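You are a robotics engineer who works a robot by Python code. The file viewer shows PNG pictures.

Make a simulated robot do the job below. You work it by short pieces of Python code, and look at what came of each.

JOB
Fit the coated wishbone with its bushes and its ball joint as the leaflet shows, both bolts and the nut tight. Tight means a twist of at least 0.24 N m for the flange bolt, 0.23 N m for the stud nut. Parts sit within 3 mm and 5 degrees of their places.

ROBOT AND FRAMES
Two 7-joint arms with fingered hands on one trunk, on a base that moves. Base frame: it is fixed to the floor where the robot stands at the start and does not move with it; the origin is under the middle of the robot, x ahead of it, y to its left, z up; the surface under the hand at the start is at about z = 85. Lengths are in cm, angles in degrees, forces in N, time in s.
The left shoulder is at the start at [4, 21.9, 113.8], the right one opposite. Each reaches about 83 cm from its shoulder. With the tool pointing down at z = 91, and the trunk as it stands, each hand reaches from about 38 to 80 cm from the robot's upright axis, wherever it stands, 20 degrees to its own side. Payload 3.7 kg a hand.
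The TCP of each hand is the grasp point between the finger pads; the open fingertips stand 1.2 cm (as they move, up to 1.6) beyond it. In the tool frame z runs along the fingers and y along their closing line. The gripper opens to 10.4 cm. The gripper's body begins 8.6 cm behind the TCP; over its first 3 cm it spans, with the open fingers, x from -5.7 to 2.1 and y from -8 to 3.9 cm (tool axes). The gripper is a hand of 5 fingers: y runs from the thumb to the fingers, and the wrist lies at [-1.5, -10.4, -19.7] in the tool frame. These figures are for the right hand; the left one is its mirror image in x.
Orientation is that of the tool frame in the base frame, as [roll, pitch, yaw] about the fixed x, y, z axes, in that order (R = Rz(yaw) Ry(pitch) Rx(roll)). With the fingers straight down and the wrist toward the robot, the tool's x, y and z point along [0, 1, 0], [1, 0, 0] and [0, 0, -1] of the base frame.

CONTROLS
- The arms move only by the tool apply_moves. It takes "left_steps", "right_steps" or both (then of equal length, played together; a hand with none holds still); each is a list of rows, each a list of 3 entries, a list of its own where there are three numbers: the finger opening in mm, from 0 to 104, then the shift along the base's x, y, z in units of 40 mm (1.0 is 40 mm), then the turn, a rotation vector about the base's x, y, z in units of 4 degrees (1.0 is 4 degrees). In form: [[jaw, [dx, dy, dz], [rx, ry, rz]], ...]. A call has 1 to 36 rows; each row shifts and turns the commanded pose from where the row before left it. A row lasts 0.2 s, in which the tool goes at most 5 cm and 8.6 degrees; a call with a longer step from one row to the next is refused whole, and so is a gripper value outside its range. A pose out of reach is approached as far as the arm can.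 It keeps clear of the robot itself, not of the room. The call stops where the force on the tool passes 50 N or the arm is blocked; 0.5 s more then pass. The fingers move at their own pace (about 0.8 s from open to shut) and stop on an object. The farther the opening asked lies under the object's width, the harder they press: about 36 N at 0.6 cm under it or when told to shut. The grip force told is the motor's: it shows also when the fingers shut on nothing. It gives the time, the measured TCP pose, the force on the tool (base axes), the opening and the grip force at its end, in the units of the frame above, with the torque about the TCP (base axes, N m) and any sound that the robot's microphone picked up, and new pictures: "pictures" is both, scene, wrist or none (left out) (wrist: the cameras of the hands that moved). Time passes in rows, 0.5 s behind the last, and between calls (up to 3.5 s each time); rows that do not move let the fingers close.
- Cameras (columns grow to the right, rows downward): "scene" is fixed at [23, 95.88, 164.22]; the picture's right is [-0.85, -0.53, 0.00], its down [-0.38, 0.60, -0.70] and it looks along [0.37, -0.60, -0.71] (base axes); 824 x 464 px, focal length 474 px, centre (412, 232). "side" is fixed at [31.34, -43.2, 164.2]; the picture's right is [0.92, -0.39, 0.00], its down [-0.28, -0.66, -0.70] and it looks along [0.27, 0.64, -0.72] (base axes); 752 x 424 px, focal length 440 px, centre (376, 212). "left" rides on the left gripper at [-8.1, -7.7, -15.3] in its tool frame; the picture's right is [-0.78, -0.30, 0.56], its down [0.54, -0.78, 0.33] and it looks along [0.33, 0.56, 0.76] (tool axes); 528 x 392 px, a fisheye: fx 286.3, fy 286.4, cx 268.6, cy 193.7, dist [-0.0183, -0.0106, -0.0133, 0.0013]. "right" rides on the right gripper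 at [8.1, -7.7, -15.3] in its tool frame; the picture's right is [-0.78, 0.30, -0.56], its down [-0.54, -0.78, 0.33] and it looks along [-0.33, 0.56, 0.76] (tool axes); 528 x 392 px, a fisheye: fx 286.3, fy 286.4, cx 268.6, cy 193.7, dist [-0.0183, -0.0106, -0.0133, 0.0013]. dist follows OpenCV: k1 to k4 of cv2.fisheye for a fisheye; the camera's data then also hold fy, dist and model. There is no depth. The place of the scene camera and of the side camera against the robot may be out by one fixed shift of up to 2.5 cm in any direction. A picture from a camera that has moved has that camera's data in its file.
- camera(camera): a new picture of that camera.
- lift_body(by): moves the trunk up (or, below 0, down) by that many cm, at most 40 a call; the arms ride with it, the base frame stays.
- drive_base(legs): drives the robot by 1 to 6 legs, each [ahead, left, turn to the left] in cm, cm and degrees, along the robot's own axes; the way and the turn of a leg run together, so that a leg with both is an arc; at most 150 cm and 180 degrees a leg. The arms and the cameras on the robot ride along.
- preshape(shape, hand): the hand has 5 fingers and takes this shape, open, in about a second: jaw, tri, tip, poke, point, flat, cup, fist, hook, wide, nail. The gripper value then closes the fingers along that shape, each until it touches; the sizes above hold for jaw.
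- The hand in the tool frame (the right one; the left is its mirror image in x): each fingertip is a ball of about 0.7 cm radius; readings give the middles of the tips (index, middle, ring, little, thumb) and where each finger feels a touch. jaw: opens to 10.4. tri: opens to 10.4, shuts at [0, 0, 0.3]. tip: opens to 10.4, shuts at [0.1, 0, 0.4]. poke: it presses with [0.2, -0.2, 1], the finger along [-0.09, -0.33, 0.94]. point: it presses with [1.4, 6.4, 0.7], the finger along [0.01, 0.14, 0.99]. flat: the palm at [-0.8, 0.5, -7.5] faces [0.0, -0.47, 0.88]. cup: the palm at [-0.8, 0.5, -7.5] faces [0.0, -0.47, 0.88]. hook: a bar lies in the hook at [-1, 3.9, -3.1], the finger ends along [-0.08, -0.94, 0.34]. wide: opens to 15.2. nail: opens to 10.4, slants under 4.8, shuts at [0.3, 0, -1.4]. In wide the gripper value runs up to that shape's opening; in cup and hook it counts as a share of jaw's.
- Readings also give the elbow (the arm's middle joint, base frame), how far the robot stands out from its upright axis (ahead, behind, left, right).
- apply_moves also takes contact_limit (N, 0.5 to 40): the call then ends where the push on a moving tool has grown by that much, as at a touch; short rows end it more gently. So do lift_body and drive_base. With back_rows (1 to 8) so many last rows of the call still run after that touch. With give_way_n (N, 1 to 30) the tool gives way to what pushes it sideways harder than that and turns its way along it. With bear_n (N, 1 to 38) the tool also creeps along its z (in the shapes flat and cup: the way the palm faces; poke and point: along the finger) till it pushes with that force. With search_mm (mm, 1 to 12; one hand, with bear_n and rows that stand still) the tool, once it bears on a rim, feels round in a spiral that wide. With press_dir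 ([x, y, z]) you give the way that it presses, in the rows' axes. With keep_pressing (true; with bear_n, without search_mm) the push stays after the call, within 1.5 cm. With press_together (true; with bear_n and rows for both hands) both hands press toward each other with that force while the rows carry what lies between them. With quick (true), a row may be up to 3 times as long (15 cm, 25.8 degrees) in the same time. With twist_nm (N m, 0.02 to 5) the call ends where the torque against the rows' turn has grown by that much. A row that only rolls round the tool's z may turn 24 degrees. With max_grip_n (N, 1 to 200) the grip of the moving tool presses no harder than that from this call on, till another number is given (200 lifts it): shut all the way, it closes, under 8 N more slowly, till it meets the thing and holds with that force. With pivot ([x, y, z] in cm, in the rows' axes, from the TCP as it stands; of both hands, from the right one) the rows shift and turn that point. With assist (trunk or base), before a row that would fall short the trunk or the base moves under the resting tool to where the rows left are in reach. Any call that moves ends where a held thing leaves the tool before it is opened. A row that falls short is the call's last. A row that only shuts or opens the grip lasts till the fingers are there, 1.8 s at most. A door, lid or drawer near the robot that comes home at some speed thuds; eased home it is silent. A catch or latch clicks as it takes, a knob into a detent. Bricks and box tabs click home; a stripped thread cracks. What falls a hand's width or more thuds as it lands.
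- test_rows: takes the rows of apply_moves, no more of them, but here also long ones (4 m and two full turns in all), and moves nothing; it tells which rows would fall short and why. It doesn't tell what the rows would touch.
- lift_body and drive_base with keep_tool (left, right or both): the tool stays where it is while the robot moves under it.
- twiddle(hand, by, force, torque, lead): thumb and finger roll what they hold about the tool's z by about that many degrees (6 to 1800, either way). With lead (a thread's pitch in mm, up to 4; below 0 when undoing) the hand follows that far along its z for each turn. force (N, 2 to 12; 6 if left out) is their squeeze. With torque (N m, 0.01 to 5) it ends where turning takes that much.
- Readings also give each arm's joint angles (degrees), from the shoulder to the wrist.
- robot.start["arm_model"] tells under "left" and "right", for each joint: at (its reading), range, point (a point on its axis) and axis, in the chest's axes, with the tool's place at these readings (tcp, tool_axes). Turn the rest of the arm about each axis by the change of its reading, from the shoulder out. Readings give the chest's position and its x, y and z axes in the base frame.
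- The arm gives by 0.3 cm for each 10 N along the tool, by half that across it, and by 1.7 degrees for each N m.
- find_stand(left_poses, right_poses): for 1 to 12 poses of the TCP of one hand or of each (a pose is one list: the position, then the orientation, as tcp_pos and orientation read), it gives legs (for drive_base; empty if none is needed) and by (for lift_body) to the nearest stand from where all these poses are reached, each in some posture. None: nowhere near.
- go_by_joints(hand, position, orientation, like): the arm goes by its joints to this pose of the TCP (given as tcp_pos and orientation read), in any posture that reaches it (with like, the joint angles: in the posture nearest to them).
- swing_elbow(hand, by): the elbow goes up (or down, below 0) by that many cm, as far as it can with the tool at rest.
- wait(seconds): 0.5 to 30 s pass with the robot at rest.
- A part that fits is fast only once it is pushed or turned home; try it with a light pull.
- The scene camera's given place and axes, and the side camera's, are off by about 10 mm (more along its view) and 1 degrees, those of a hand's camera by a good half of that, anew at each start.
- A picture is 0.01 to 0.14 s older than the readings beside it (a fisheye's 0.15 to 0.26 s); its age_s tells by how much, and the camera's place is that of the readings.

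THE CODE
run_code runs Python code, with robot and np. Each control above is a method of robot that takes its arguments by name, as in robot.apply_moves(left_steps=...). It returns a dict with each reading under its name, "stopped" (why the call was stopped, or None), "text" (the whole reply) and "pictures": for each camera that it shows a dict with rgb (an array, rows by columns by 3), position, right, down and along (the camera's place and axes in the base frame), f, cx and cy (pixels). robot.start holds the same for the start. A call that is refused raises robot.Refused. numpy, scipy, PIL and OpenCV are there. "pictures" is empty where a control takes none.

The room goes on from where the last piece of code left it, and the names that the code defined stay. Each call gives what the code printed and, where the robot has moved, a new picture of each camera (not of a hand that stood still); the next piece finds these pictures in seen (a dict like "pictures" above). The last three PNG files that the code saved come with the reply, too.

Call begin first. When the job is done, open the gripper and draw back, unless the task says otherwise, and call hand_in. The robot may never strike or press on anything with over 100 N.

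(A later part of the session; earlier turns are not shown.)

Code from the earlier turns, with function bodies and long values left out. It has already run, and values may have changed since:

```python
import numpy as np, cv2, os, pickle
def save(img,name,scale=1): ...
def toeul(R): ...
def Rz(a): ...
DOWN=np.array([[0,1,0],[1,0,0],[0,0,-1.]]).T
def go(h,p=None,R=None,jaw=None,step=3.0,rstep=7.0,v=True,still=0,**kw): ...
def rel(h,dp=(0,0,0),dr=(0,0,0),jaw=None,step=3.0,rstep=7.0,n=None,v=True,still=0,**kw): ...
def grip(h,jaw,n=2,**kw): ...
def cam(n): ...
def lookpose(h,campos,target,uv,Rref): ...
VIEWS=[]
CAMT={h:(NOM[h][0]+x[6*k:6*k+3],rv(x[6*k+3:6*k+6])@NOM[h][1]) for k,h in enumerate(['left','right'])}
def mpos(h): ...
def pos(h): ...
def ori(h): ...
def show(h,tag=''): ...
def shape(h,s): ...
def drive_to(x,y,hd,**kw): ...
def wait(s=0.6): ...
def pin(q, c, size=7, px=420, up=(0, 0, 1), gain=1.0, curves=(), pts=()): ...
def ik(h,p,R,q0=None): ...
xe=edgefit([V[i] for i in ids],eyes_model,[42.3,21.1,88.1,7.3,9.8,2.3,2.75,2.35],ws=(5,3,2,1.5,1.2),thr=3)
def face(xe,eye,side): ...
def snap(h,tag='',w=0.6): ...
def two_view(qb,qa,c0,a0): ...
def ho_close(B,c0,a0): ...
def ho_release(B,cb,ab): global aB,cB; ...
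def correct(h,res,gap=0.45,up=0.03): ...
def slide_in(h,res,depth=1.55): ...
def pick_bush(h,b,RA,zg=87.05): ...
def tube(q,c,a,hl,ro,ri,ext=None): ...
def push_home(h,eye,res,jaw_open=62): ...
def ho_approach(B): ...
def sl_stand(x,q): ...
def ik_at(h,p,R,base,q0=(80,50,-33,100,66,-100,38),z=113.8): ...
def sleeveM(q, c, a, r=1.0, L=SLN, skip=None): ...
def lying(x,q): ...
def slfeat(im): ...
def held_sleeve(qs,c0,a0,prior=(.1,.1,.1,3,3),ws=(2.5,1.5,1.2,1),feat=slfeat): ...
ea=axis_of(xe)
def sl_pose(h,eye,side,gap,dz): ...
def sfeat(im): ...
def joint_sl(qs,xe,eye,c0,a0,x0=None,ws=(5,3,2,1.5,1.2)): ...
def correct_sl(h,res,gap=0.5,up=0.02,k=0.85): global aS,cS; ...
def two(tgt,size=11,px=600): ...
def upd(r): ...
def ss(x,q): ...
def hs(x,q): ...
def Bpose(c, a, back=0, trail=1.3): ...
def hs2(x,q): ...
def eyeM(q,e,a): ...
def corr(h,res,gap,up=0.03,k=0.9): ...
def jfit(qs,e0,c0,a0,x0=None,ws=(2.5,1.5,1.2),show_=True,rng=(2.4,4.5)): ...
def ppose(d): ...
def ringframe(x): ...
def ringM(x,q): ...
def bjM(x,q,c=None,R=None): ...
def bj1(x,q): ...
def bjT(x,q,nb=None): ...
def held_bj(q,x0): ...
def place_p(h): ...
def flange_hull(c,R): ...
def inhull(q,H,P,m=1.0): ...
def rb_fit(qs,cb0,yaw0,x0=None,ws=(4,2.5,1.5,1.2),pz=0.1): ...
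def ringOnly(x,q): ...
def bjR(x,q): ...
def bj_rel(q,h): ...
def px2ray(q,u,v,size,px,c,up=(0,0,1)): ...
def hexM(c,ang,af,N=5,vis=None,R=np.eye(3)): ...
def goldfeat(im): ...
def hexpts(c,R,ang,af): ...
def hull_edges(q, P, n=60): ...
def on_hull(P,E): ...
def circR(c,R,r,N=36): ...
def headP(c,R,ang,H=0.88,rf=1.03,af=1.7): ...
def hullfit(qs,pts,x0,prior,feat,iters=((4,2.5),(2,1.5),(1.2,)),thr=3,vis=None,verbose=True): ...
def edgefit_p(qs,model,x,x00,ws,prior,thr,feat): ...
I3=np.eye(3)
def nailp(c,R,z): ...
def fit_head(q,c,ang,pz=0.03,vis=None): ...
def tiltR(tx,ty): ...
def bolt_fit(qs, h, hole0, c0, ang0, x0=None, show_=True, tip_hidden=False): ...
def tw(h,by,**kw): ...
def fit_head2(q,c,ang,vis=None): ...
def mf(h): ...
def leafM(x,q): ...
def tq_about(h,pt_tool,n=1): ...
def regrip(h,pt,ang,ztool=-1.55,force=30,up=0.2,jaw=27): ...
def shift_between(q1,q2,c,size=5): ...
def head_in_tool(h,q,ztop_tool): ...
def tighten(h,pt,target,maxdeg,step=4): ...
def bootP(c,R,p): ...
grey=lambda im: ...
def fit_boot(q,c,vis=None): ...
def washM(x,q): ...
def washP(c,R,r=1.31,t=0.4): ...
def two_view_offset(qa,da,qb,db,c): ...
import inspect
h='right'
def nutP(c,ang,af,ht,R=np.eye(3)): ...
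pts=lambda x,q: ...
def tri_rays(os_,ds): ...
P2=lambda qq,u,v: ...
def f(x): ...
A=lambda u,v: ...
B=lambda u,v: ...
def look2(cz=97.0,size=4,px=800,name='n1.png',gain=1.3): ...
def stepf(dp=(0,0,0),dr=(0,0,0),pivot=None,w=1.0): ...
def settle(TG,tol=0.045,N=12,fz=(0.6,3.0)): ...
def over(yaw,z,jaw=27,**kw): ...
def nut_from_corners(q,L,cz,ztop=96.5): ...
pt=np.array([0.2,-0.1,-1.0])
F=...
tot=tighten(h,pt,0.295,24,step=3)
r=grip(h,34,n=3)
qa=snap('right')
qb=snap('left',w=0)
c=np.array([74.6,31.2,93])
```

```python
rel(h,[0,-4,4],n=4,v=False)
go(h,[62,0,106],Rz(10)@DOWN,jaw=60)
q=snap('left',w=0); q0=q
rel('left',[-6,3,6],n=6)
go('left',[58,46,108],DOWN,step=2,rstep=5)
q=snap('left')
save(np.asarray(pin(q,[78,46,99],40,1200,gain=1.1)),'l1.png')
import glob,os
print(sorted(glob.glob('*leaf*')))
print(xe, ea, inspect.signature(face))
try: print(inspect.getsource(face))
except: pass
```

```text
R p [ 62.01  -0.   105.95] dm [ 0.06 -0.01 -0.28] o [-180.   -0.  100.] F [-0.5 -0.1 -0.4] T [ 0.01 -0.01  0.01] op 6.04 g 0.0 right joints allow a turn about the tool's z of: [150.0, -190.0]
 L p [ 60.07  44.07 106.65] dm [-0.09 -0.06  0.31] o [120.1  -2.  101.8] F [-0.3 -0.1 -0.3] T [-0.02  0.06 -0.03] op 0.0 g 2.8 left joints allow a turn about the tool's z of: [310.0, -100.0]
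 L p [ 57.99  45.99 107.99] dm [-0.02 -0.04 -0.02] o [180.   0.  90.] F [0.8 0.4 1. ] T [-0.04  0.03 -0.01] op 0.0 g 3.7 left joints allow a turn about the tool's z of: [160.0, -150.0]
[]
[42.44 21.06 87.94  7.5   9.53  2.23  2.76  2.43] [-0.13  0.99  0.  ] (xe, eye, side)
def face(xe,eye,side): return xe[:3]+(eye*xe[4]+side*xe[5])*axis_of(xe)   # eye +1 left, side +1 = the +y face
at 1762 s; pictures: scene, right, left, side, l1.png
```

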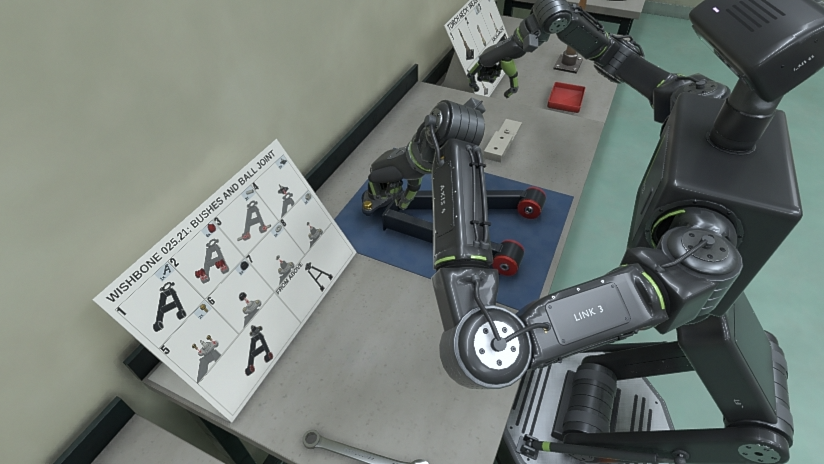

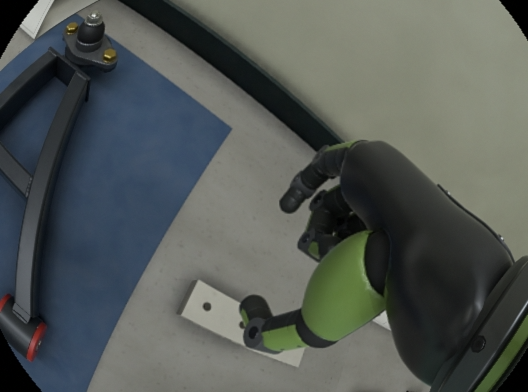

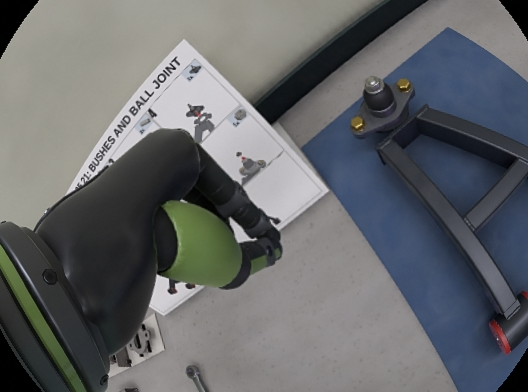

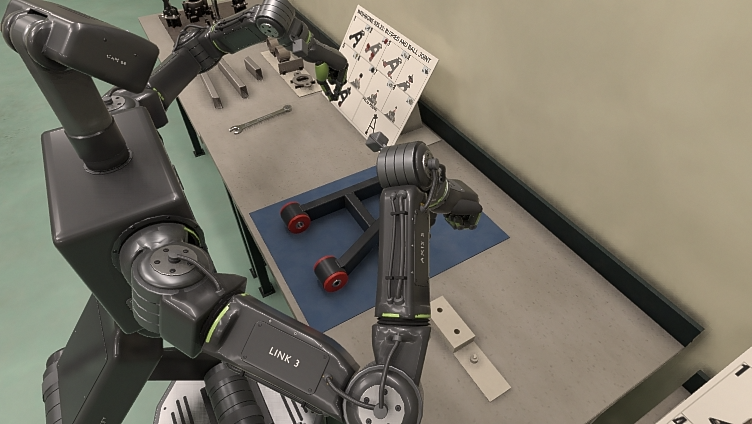

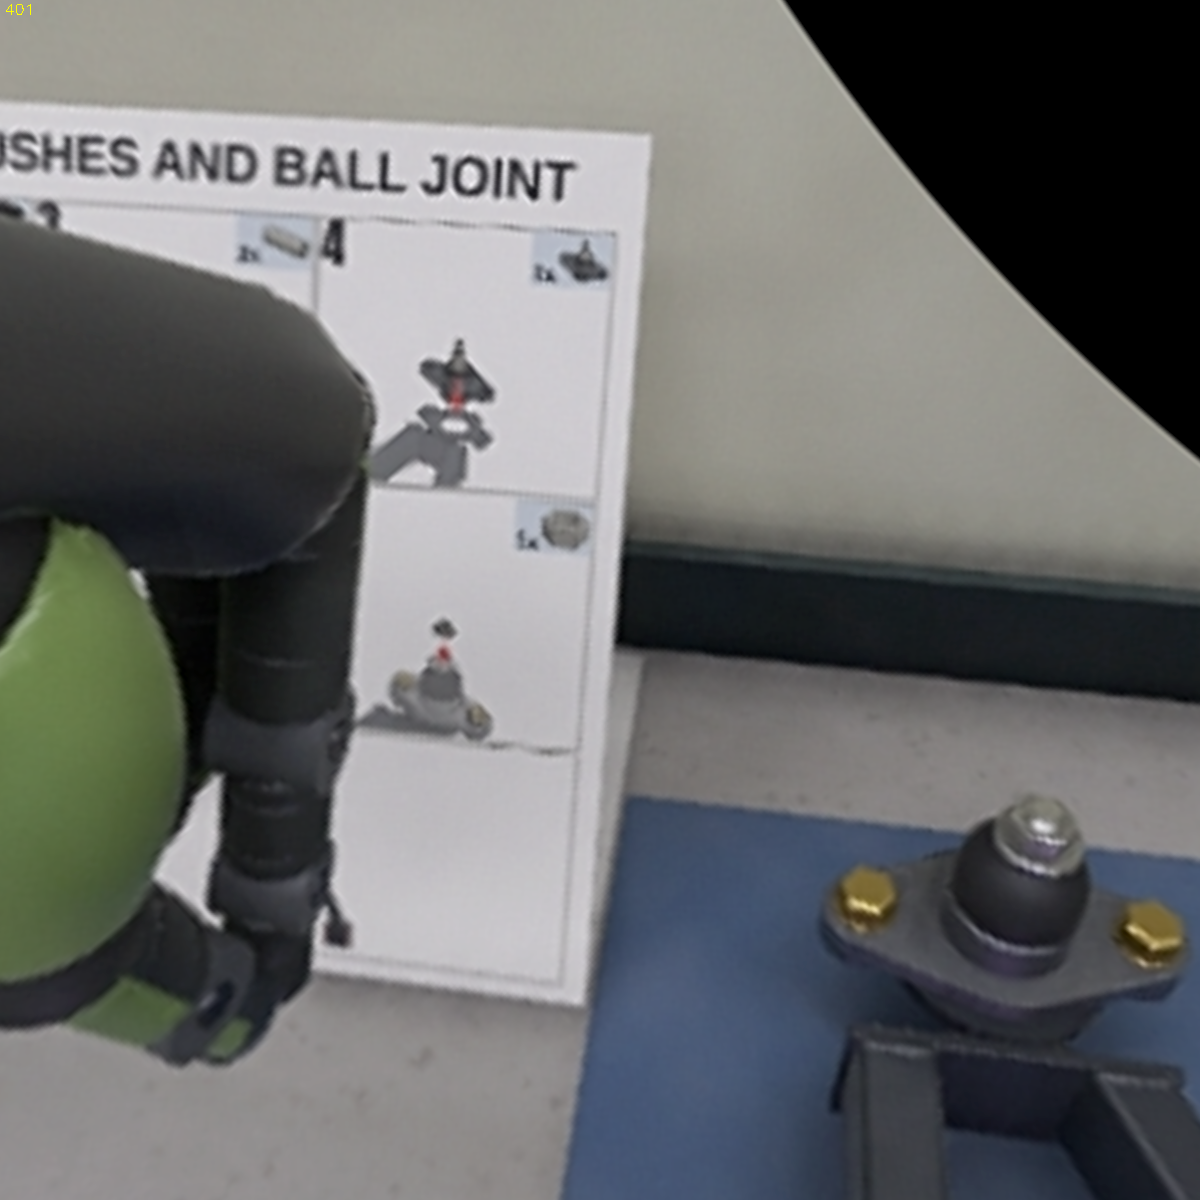

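```python
shape('left','jaw'); shape('right','jaw')
eL=xe[:3]+xe[4]*ea; eR=xe[:3]-xe[4]*ea
V={}
def camat(hh,cp,target,yaw=0,uv=None):
    uv=uv or ((170,230) if hh=='right' else (365,230))
    p,R=lookpose(hh,np.array(cp,float),target,uv,Rz(yaw)@DOWN); return p,R
plan=[('R_top','right',eR+[0,0,24],eR),('R_out','right',eR-12*ea+[0,0,22],eR-2.5*ea),('R_in','right',eR+11*ea+[0,0,24],eR+2.5*ea),
      ('L_top','left',eL+[0,0,24],eL),('L_out','left',eL+12*ea+[0,0,22],eL+2.5*ea),('L_in','left',eL-11*ea+[0,0,24],eL-2.5*ea)]
PL=[]
for n,hh,cp,tg in plan:
    p,R=camat(hh,cp,tg); PL.append((n,hh,p,R)); print(n,p,toeul(R),ik(hh,p,R))
```

```text
left jaw 9.48 [[-0.48, 5.41, 0.44], [1.03, 5.19, 0.41], [2.79, 5.18, 0.17], [4.28, 4.76, -1.51], [-0.02, -5.69, 0.2]] None
right jaw 10.17 [[0.58, 5.83, 0.25], [-1.04, 5.32, 0.47], [-2.76, 5.49, 0.06], [-4.39, 4.79, -1.44], [0.1, -5.91, 0.17]] None
R_top [45.61  5.71 94.85] [-161.2    -7.11   88.82] (array([  57.1,   59.1,  -46.6,  142.4,   73. , -102.6,   82. ]), 0.0)
R_out [46.61  1.15 91.86] [-158.93  -30.37   91.82] (array([ 52.7,  91.4, -62.3, 133.5,  92.7, -49.5,  49.4]), 0.0)
R_in [44.56 11.21 97.89] [-165.17   11.99   85.64] (array([  94.7,   33.8,  -81.8,  135.5,   83.8, -114. ,  108. ]), 0.0)
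L_top [43.75 36.35 94.33] [-161.13    6.5    91.08] (array([ 74.8,  48.3, -68.8, 134.1,  73.3, -93.3,  75.7]), 0.0)
L_out [43.56 40.71 91.7 ] [-165.89   29.42   85.48] (array([ 63.4,  74.7, -70.5, 131.2,  85.6, -53.4,  47.4]), 0.0)
L_in [44.11 31.1  97.22] [-160.08  -12.97   94.38] (array([  88.9,   22. ,  -78.6,  123.4,   78.7, -114. ,   91.4]), 0.0)
at 1764 s; pictures: scene, right, left, side
```

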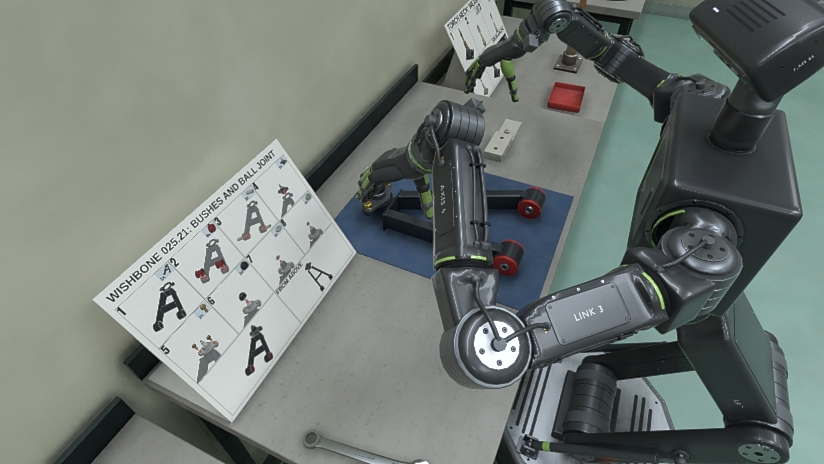

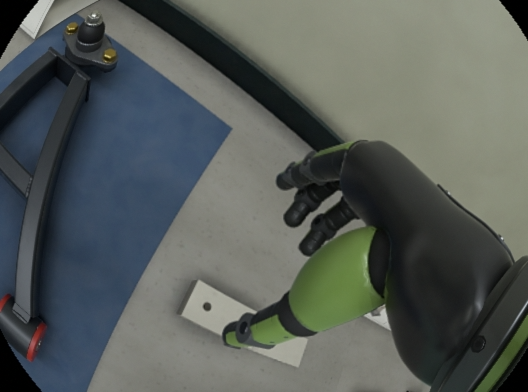

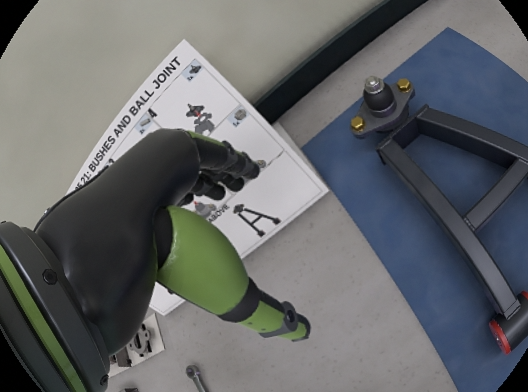

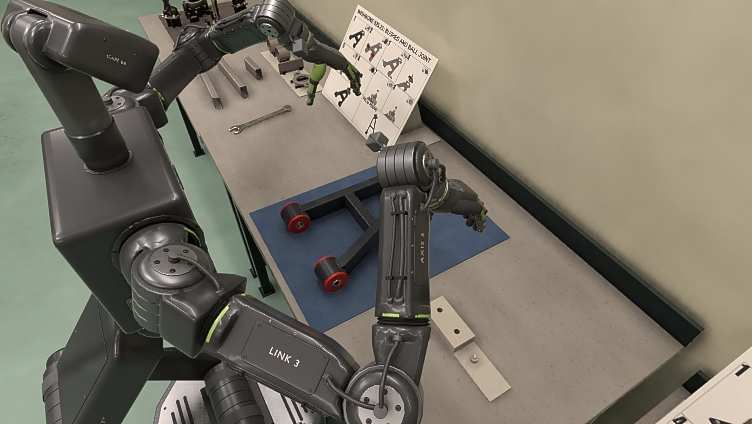

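```python
grip('left',30,n=2,v=False); grip('right',30,n=2,v=False)
drive_to(-1,18.5,7.8)
print(pos('left'),pos('right'))
def tcp_for(hh,cp,yaw=7.5):
    R=Rz(yaw)@DOWN; return np.array(cp,float)-R@CAMT[hh][0],R
fw=np.array([ea[1],-ea[0],0])
V={}
go('left',[50,55,106],Rz(7.5)@DOWN,v=False)
for n,cp in [('R_top_o',eR-2.5*ea-3*fw+[0,0,25]),('R_top_i',eR+2.5*ea-3*fw+[0,0,25]),('R_in',eR+15*ea-4*fw+[0,0,24.5]),('L_out',eL+15*ea-4*fw+[0,0,24.5])]:
    if n=='L_out': go('left',[46,66,110],Rz(7.5)@DOWN,v=False)
    p,R=tcp_for('right',cp); r=go('right',p,R,step=2.5); V[n]=snap('right')
go('right',[52,-14,104],Rz(7.5)@DOWN,v=False)
for n,cp in [('L_top_o',eL+2.5*ea-3*fw+[0,0,25]),('L_top_i',eL-2.5*ea-3*fw+[0,0,25]),('L_in',eL-15*ea-4*fw+[0,0,24.5])]:
    p,R=tcp_for('left',cp); r=go('left',p,R,step=2.5); V[n]=snap('left')
V['R_out']=cam('side')
ims=[np.asarray(pin(V[n],(eR if n[0]=='R' else eL),9,600,gain=1.3,up=tuple(fw) if 'top' in n else (0,0,1))) for n in ('L_top_o','L_top_i','L_out','R_top_i','R_top_o','R_in')]
save(np.vstack([np.hstack(ims[:3]),np.hstack(ims[3:])]),'e1.png')
save(np.asarray(pin(V['L_in'],eL,9,600,gain=1.3)),'e2.png')
```

```text
base [-1.15, 18.48, 7.9] None 
[ 45.03  44.2  108.02] [ 49.2   -1.83 105.84]
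 R p [49.14  1.85 98.21] dm [-0.03  0.04 -0.03] o [-180.    -0.1   97.7] F [-0.3  0.4 -0.1] T [0.01 0.01 0.  ] op 2.89 g 0.1 right joints allow a turn about the tool's z of: [140.0, -210.0]
 R p [48.55  6.77 98.22] dm [ 0.04  0.02 -0.02] o [179.9   0.1  97.5] F [ 0.3 -0.3 -0.6] T [ 0.01 -0.03  0.02] op 2.89 g 0.1 right joints allow a turn about the tool's z of: [130.0, -220.0]
 R p [45.87 19.01 97.72] dm [-0.08 -0.06 -0.05] o [-180.    -0.    97.5] F [ 1.  -1.2  0.1] T [-0.02 -0.01 -0.03] op 2.89 g 0.1 right joints allow a turn about the tool's z of: [130.0, -230.0]
 R p [43.42 37.87 97.72] dm [ 0.03 -0.19 -0.04] o [-180.    -0.    97.4] F [-0.2  0.  -0.7] T [ 0.05  0.03 -0.01] op 2.89 g 0.1 right joints allow a turn about the tool's z of: [50.0, -150.0]
 L p [44.78 41.25 97.88] dm [-0.01 -0.22  0.05] o [-179.9    0.    97.6] F [-0.2  0.  -0.9] T [ 0.01  0.   -0.02] op 3.04 g 0.0 left joints allow a turn about the tool's z of: [210.0, -120.0]
 L p [45.42 36.39 97.87] dm [-0.06  0.12  0.04] o [180.   -0.   97.6] F [ 0.4 -0.6  0.1] T [ 0.   -0.03 -0.02] op 3.04 g 0.1 left joints allow a turn about the tool's z of: [220.0, -130.0]
 L p [46.07 23.81 97.35] dm [-0.06 -0.17 -0.09] o [180.    0.   97.5] F [0.3 0.  0. ] T [-0.03  0.02 -0.01] op 3.04 g 0.0 left joints allow a turn about the tool's z of: [210.0, -120.0]
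at 1797 s; pictures: scene, right, left, side, e1.png, e2.png
```

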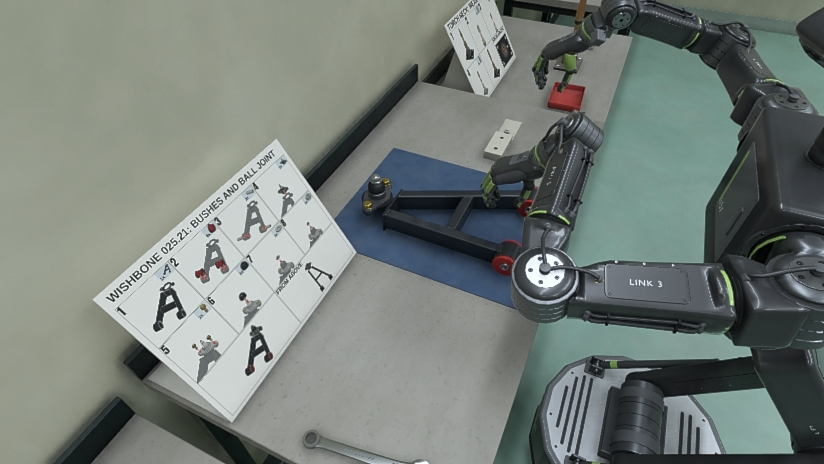

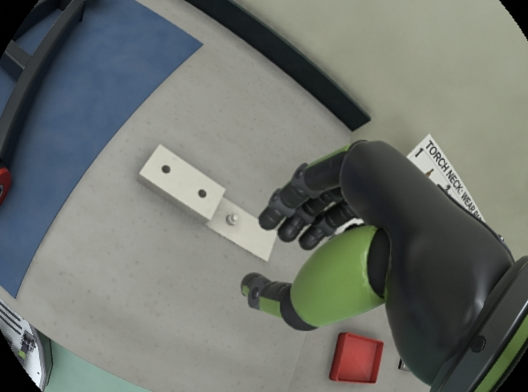

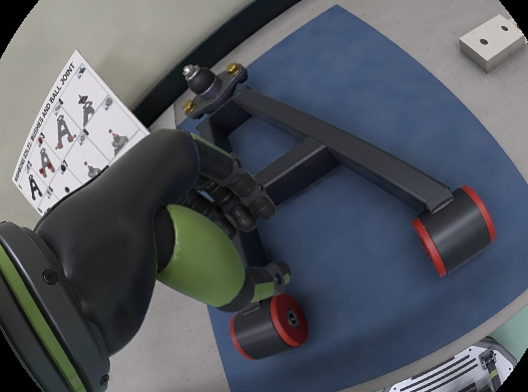

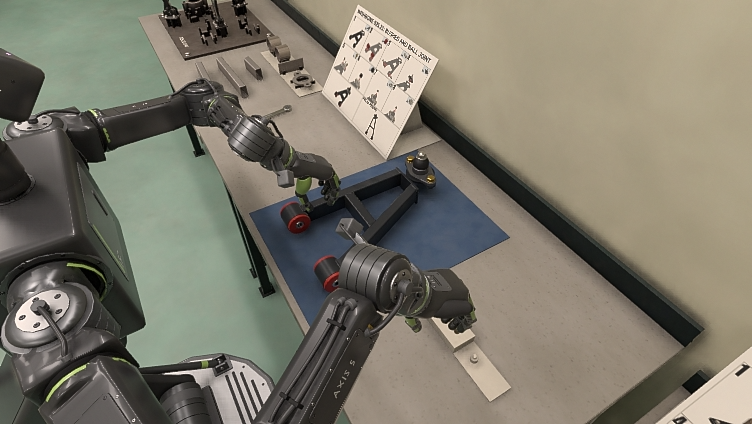

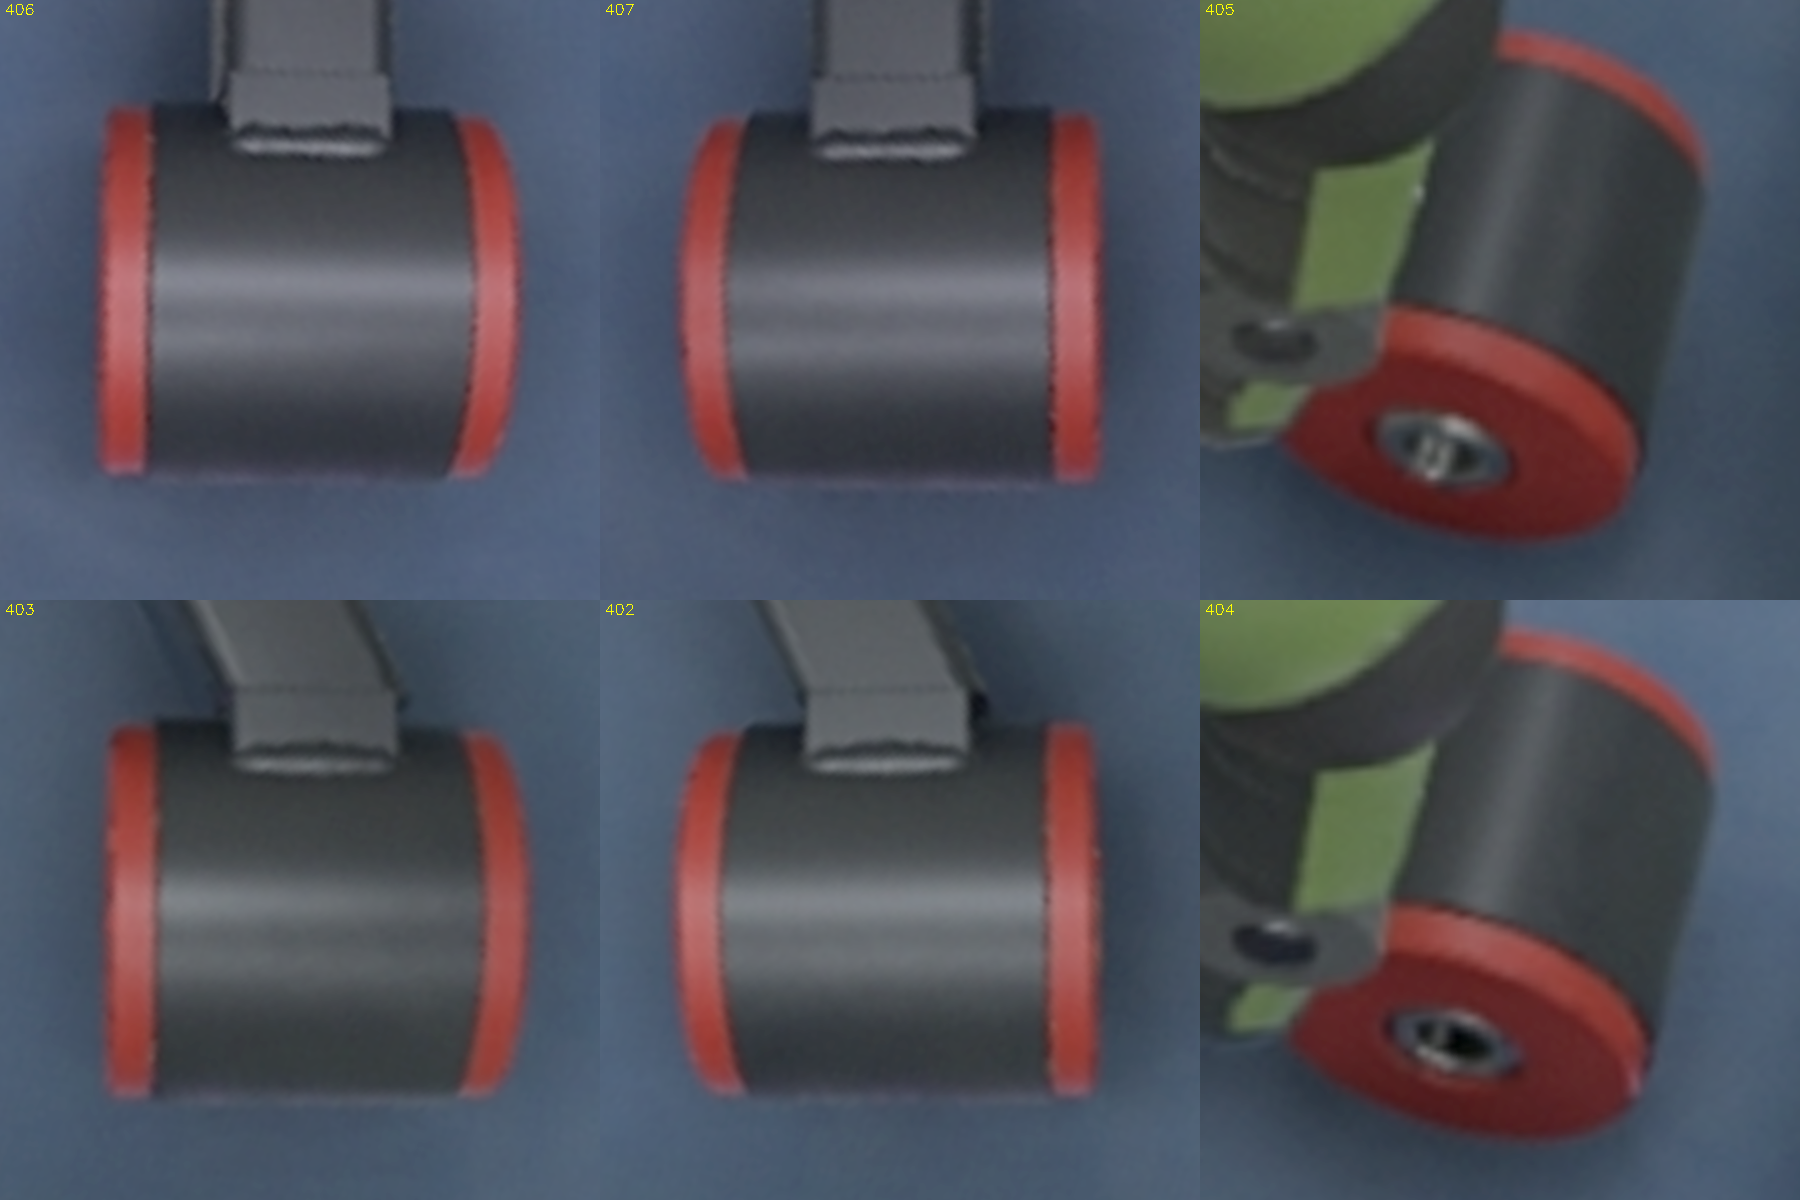

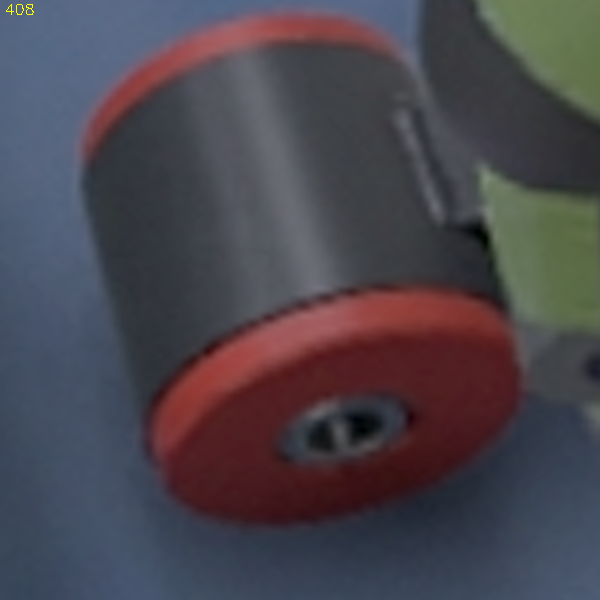

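```python
go('left',[46,44,106],Rz(7.5)@DOWN,v=False)
# bolt flats now, from the recent close views
C=np.array([74.65,31.2]); 
qsb=[VIEWS[i] for i in (394,398,399)]
for nm,sg,a0 in (('left',1,-6),('right',-1,26)):
    c0=np.r_[C+sg*4.4*ea[:2],92.15]
    pts=lambda x,q: headP(np.array([x[0],x[1],x[2]]),I3,x[3],0.95,1.03*x[4],1.65*x[4])
    for da in (-12,0,12):
        x,m=hullfit([VIEWS[398]],pts,np.r_[c0,a0+da,1.02],(.5,.5,.1,20,0.05),goldfeat,verbose=False); print(nm,x)
L=[(q['i'],q.get('name',q.get('hand','')),np.round(q['position'],0).tolist()) for q in VIEWS[225:300]]
print([k for k in VIEWS[300].keys()])
print(L)
```

```text
left [74.14 35.66 92.17 -7.74  1.  ]
left [74.14 35.66 92.17 -6.75  1.  ]
left [74.14 35.66 92.16 -5.62  1.  ]
right [75.38 26.66 92.16 24.52  1.  ]
right [75.37 26.66 92.16 25.39  1.  ]
right [75.37 26.66 92.16 26.86  1.  ]
['position', 'right', 'down', 'along', 'f', 'cx', 'cy', 'fy', 'dist', 'model', 'age_s', 'rgb', 'tcp', 'R', 'hand', 'tag', 'tips', 'base', 'q', 'i']
[(225, 'right', [70.0, 11.0, 109.0]), (226, 'left', [64.0, 28.0, 116.0]), (227, 'right', [54.0, -2.0, 114.0]), (228, 'right', [56.0, -10.0, 111.0]), (229, 'right', [54.0, -15.0, 111.0]), (230, 'right', [52.0, -16.0, 112.0]), (231, 'right', [58.0, -0.0, 108.0]), (232, 'right', [54.0, -7.0, 98.0]), (233, 'right', [49.0, 2.0, 97.0]), (234, 'right', [54.0, -1.0, 114.0]), (235, 'right', [54.0, -1.0, 114.0]), (236, 'right', [54.0, -1.0, 114.0]), (237, 'right', [58.0, -0.0, 103.0]), (238, 'right', [58.0, -0.0, 101.0]), (239, 'right', [58.0, -1.0, 101.0]), (240, 'right', [58.0, -1.0, 102.0]), (241, 'right', [58.0, -1.0, 105.0]), (242, 'left', [51.0, 31.0, 98.0]), (243, 'right', [67.0, 33.0, 110.0]), (244, 'left', [51.0, 31.0, 98.0]), (245, 'right', [67.0, 33.0, 108.0]), (246, 'left', [51.0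, 31.0, 98.0]), (247, 'right', [67.0, 33.0, 106.0]), (248, 'left', [51.0, 31.0, 98.0]), (249, 'right', [67.0, 33.0, 106.0]), (250, 'left', [51.0, 31.0, 98.0]), (251, 'right', [67.0, 33.0, 106.0]), (252, 'left', [51.0, 31.0, 98.0]), (253, 'right', [67.0, 33.0, 106.0]), (254, 'left', [51.0, -9.0, 108.0]), (255, 'left', [51.0, -9.0, 103.0]), (256, 'left', [51.0, -9.0, 102.0]), (257, 'left', [51.0, -9.0, 103.0]), (258, 'left', [50.0, -9.0, 106.0]), (259, 'left', [50.0, -9.0, 106.0]), (260, 'left', [50.0, -9.0, 106.0]), (261, 'left', [50.0, -9.0, 106.0]), (262, 'left', [51.0, -9.0, 105.0]), (263, 'left', [51.0, -9.0, 102.0]), (264, 'left', [51.0, -9.0, 102.0]), (265, 'left', [51.0, -9.0, 102.0]), (266, 'left', [51.0, -9.0, 105.0]), (267, 'left', [51.0, -9.0, 105.0]), (268, 'left', [51.0, -9.0, 105.0]), (269, 'left', [65.0, 29.0, 110.0]), (270, 'left', [65.0, 29.0, 108.0]), (271, 'right', [50.0, 29.0, 98.0]), (272, 'left', [65.0, 29.0, 106.0]), (273, 'right', [50.0, 29.0, 98.0]), (274, 'left', [65.0, 29.0, 106.0]), (275, 'right', [50.0, 29.0, 98.0]), (276, 'left', [65.0, 29.0, 106.0]), (277, 'right', [50.0, 29.0, 98.0]), (278, 'left', [71.0, 25.0, 106.0]), (279, 'right', [50.0, 29.0, 98.0]), (280, 'left', [72.0, 25.0, 106.0]), (281, 'left', [72.0, 25.0, 106.0]), (282, 'right', [50.0, 29.0, 98.0]), (283, 'left', [65.0, 29.0, 106.0]), (284, 'right', [50.0, 29.0, 98.0]), (285, 'left', [65.0, 30.0, 106.0]), (286, 'left', [65.0, 29.0, 106.0]), (287, 'right', [50.0, 29.0, 98.0]), (288, 'right', [66.0, 32.0, 107.0]), (289, 'right', [66.0, 32.0, 105.0]), (290, 'right', [66.0, 32.0, 105.0]), (291, 'left', [54.0, 38.0, 121.0]), (292, 'right', [65.0, 28.0, 105.0]), (293, 'right', [71.0, 36.0, 105.0]), (294, 'right', [70.0, 36.0, 105.0]), (295, 'right', [65.0, 28.0, 105.0]), (296, 'right',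 [71.0, 36.0, 105.0]), (297, 'right', [65.0, 27.0, 105.0]), (298, 'right', [70.0, 35.0, 105.0]), (299, 'left', [54.0, 38.0, 121.0])]
at 1800 s; pictures: scene, left, side
```

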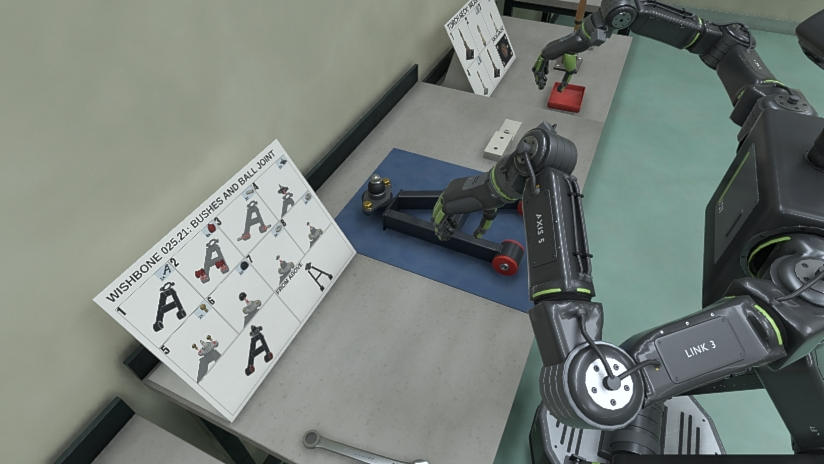

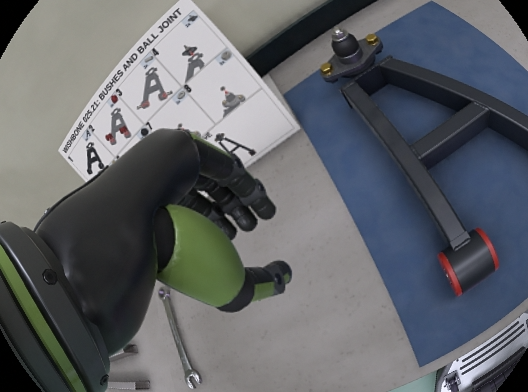

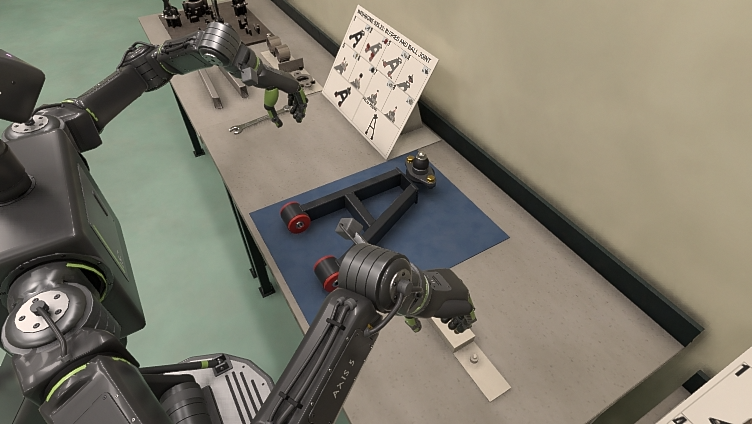

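```python
for i in list(range(276,302)):
    q=VIEWS[i]; print(i,q['hand'],np.round(q['tcp'],2),round(toeul(q['R'])[2]-90,1),np.round(q['tips'][[0,4]],2).tolist())
ims=[np.asarray(pin(VIEWS[i],[74.14,35.66,91.9],5,480,gain=1.4)) for i in (279,282,284,287)]
ims2=[np.asarray(pin(VIEWS[i],[75.37,26.66,91.9],5,480,gain=1.4)) for i in (293,296,297,298)]
save(np.vstack([np.hstack(ims),np.hstack(ims2)]),'b1.png')
```

```text
276 left [74.26 36.06 90.98] -8.0 [[-0.23, 1.88, -1.23], [-0.27, -1.9, -1.52]]
277 right [67.08 22.66 95.8 ] 7.1 [[0.53, 0.44, -1.3], [0.21, -0.76, -1.47]]
278 left [73.91 36.03 90.74] 32.9 [[-0.25, 2.52, -1.34], [-0.12, -2.58, -1.49]]
279 right [67.08 22.66 95.8 ] 7.1 [[0.58, 0.35, -1.4], [0.21, -0.76, -1.47]]
280 left [74.05 35.85 90.49] 32.9 [[-0.27, 1.82, -1.37], [-0.24, -1.94, -1.5]]
281 left [74.18 35.99 90.72] 32.8 [[-0.35, 1.25, -1.32], [-0.29, -1.35, -1.49]]
282 right [67.08 22.66 95.8 ] 7.1 [[0.58, 0.35, -1.4], [0.21, -0.76, -1.47]]
283 left [74.21 35.97 90.64] -6.3 [[-0.35, 1.25, -1.32], [-0.37, -1.46, -1.41]]
284 right [67.08 22.66 95.8 ] 7.1 [[0.58, 0.35, -1.4], [0.21, -0.76, -1.47]]
285 left [74.33 35.86 90.7 ] -12.7 [[-0.35, 1.25, -1.32], [-0.22, -1.43, -1.52]]
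286 left [74.23 35.85 90.49] -9.1 [[-0.2, 2.15, -1.42], [-0.17, -2.16, -1.53]]
287 right [67.08 22.66 95.8 ] 7.1 [[0.58, 0.35, -1.4], [0.21, -0.76, -1.47]]
288 right [75.43 26.41 92.05] 15.0 [[0.15, 2.11, -1.39], [0.16, -2.3, -1.49]]
289 right [75.44 26.47 90.73] 15.0 [[0.35, 1.86, -1.34], [0.11, -1.94, -1.51]]
290 right [75.4  26.47 90.42] 15.0 [[0.18, 2.05, -1.23], [0.2, -2.17, -1.46]]
291 left [ 61.98  46.   105.97] 0.0 [[-0.2, 2.15, -1.42], [-0.16, -2.36, -1.51]]
292 right [75.52 26.57 90.45] 39.5 [[0.27, 1.8, -1.38], [0.2, -1.89, -1.52]]
293 right [75.3  26.45 90.48] -15.5 [[0.22, 2.16, -1.38], [0.15, -2.12, -1.5]]
294 right [75.29 26.42 90.58] -13.7 [[0.18, 1.87, -1.33], [0.22, -1.99, -1.59]]
295 right [75.53 26.56 90.59] 41.2 [[0.27, 1.82, -1.4], [0.19, -1.89, -1.45]]
296 right [75.35 26.4  90.55] -15.6 [[0.24, 2.07, -1.33], [0.21, -2.08, -1.51]]
297 right [75.58 26.55 90.57] 42.9 [[0.24, 1.83, -1.3], [0.2, -1.92, -1.42]]
298 right [75.3  25.8  90.67] -11.9 [[0.24, 2.19, -1.31], [0.2, -2.3, -1.57]]
299 left [ 61.98  46.   105.97] 0.0 [[-0.2, 2.15, -1.42], [-0.16, -2.36, -1.51]]
300 right [75.18 26.9  90.72] -11.9 [[0.24, 2.19, -1.31], [0.2, -2.3, -1.57]]
301 right [75.25 26.3  90.7 ] -11.9 [[0.24, 2.19, -1.31], [0.2, -2.3, -1.57]]
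at 1800 s; pictures: b1.png
```

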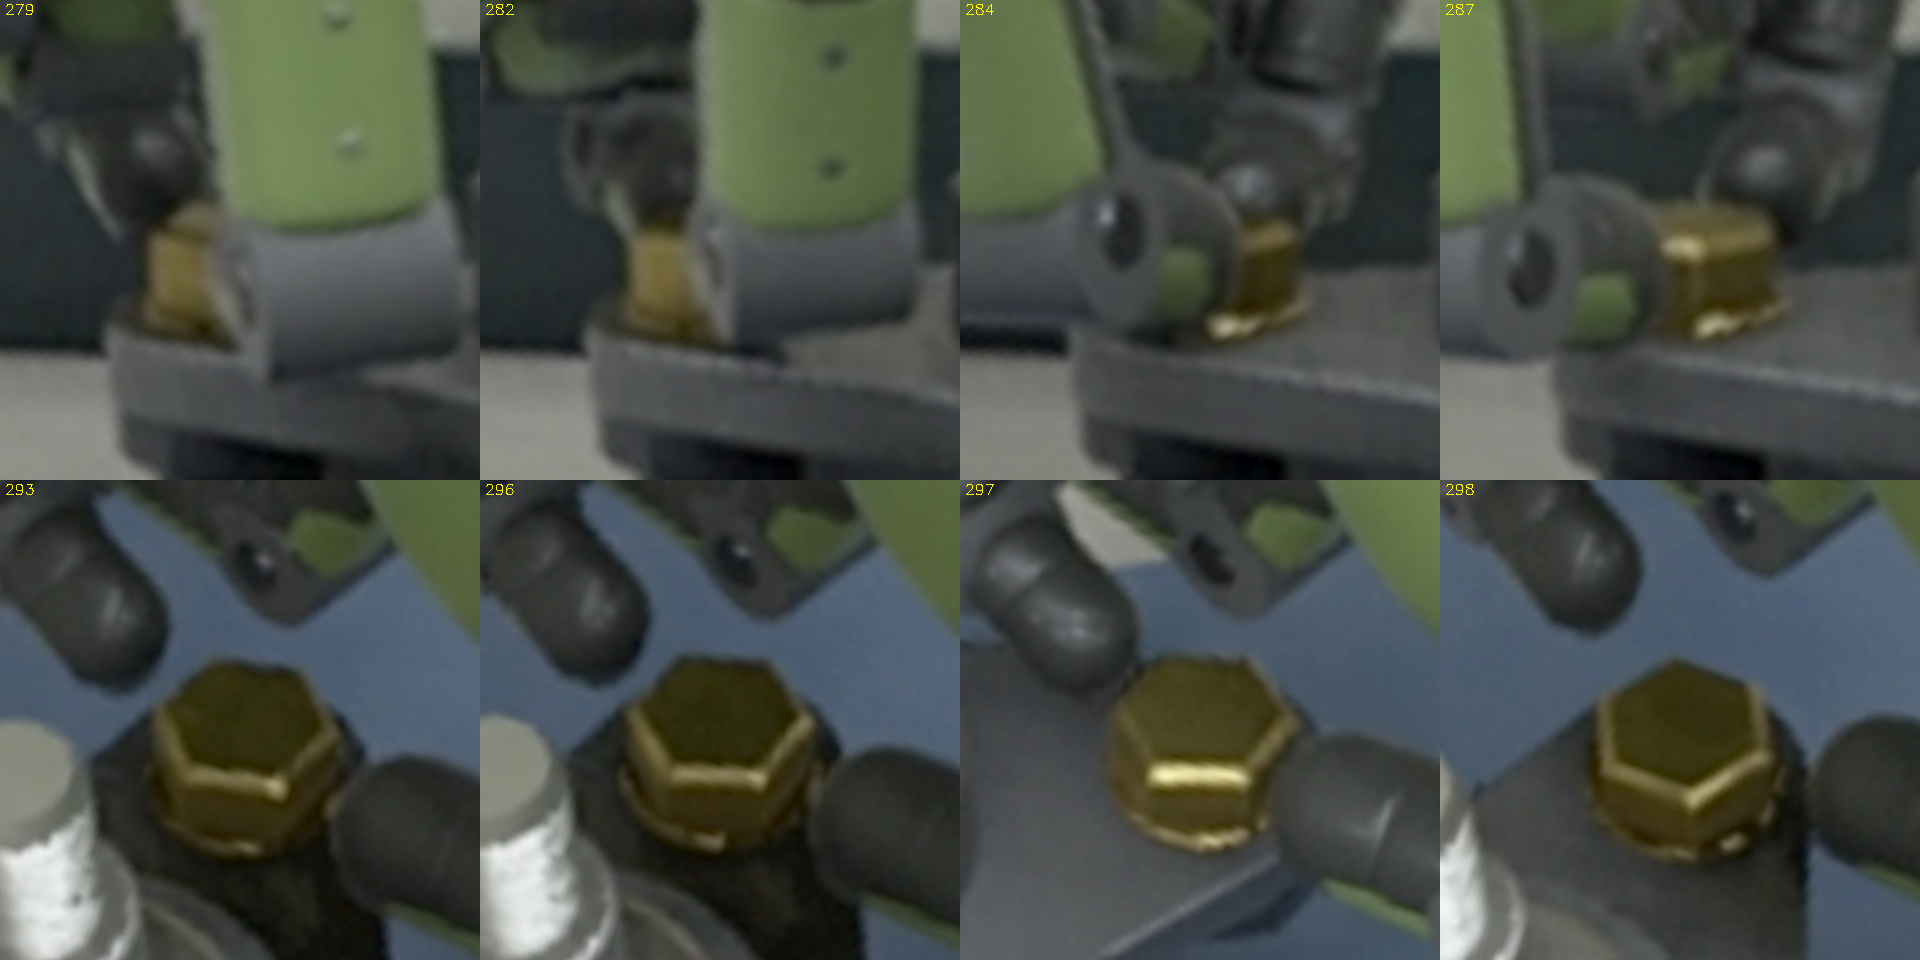

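```python
go('right',[46,-10,110],Rz(7.5)@DOWN,jaw=100,v=False)
go('left',[42,48,110],Rz(7.5)@DOWN,jaw=100,v=False)
drive_to(-22,15.6,7.8)
wait(3)
s1=robot.camera(camera='scene')['pictures']['scene']['rgb']; s2=robot.camera(camera='side')['pictures']['side']['rgb']
P=robot.start['pictures']; print(P.keys())
a=np.hstack([P['scene']['rgb'],s1]); b=np.hstack([P['side']['rgb'],s2])
b=np.pad(b,((0,0),(0,a.shape[1]-b.shape[1]),(0,0)))
save(np.vstack([a,b]),'final.png'); show('left'); show('right')
```

```text
base [-22.24, 15.64, 7.1] None 
dict_keys(['scene', 'right', 'left', 'side'])
 L p [ 21.15  45.05 110.03] dm [ 0.02  0.   -0.03] o [179.8   0.2  97. ] F [-0.9 -0.2  0.7] T [ 0.    0.01 -0.02] op 9.67 g 0.0 left_mean force: [0.0, -0.16, 0.01] | right_mean force: [0.12, -0.1, 0.03]
 R p [ 24.93 -13.24 110.05] dm [ 0.03  0.01 -0.01] o [-179.9   -0.1   97.4] F [ 0.8 -0.3  0.3] T [ 0.02  0.02 -0.02] op 9.66 g 0.1 left_mean force: [0.0, -0.16, 0.01] | right_mean force: [0.12, -0.1, 0.03]
at 1807 s; pictures: scene, right, left, side, final.png
```

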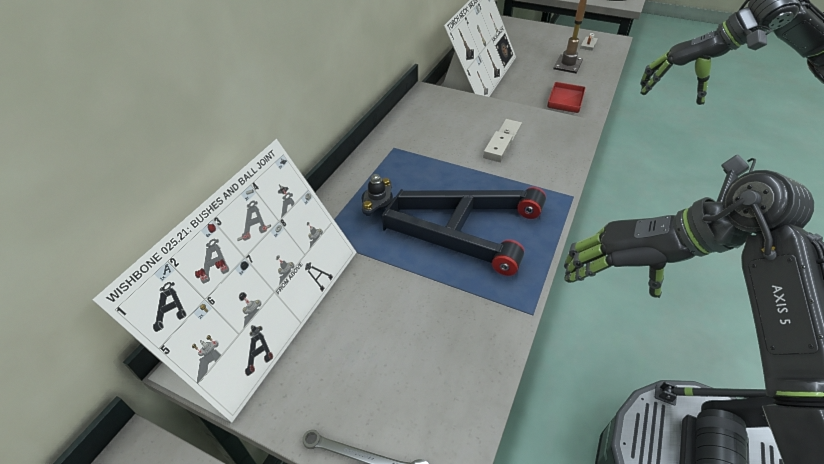

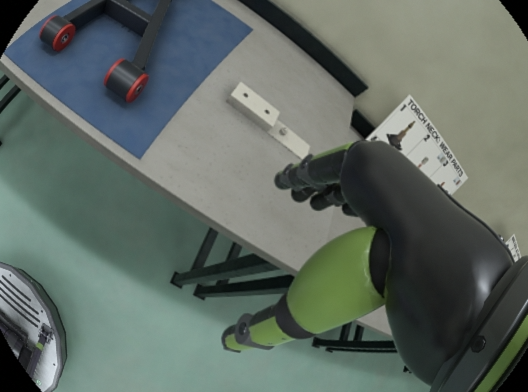

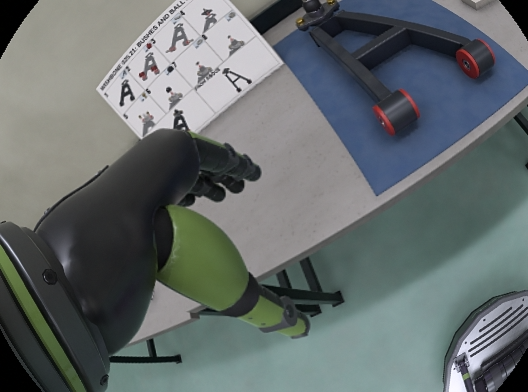

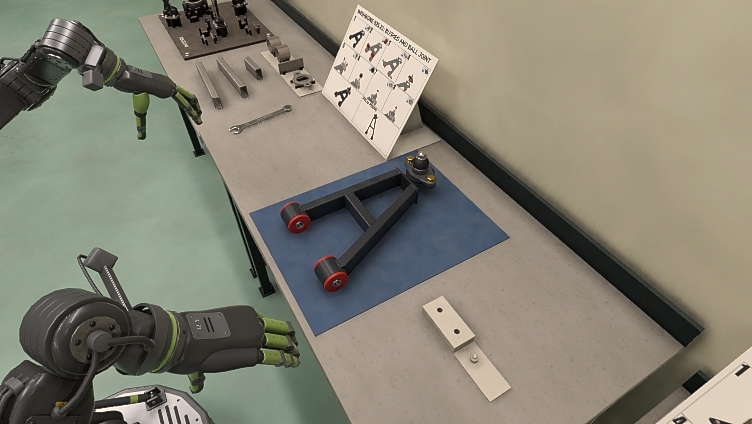

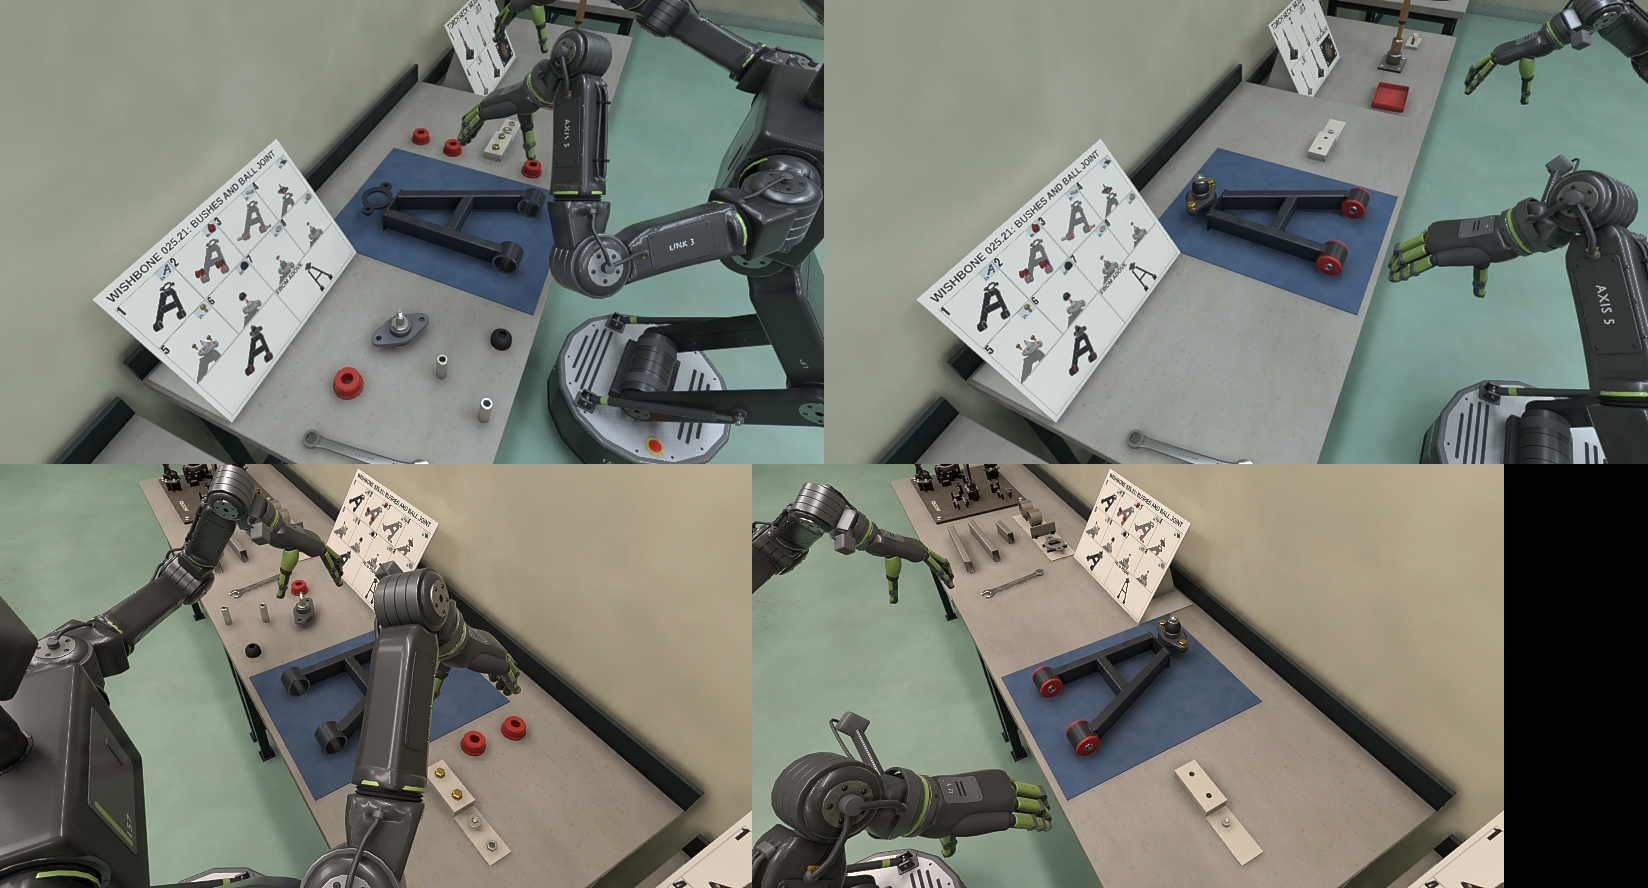

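Request:
hand_in()

```text
Handed in.
```

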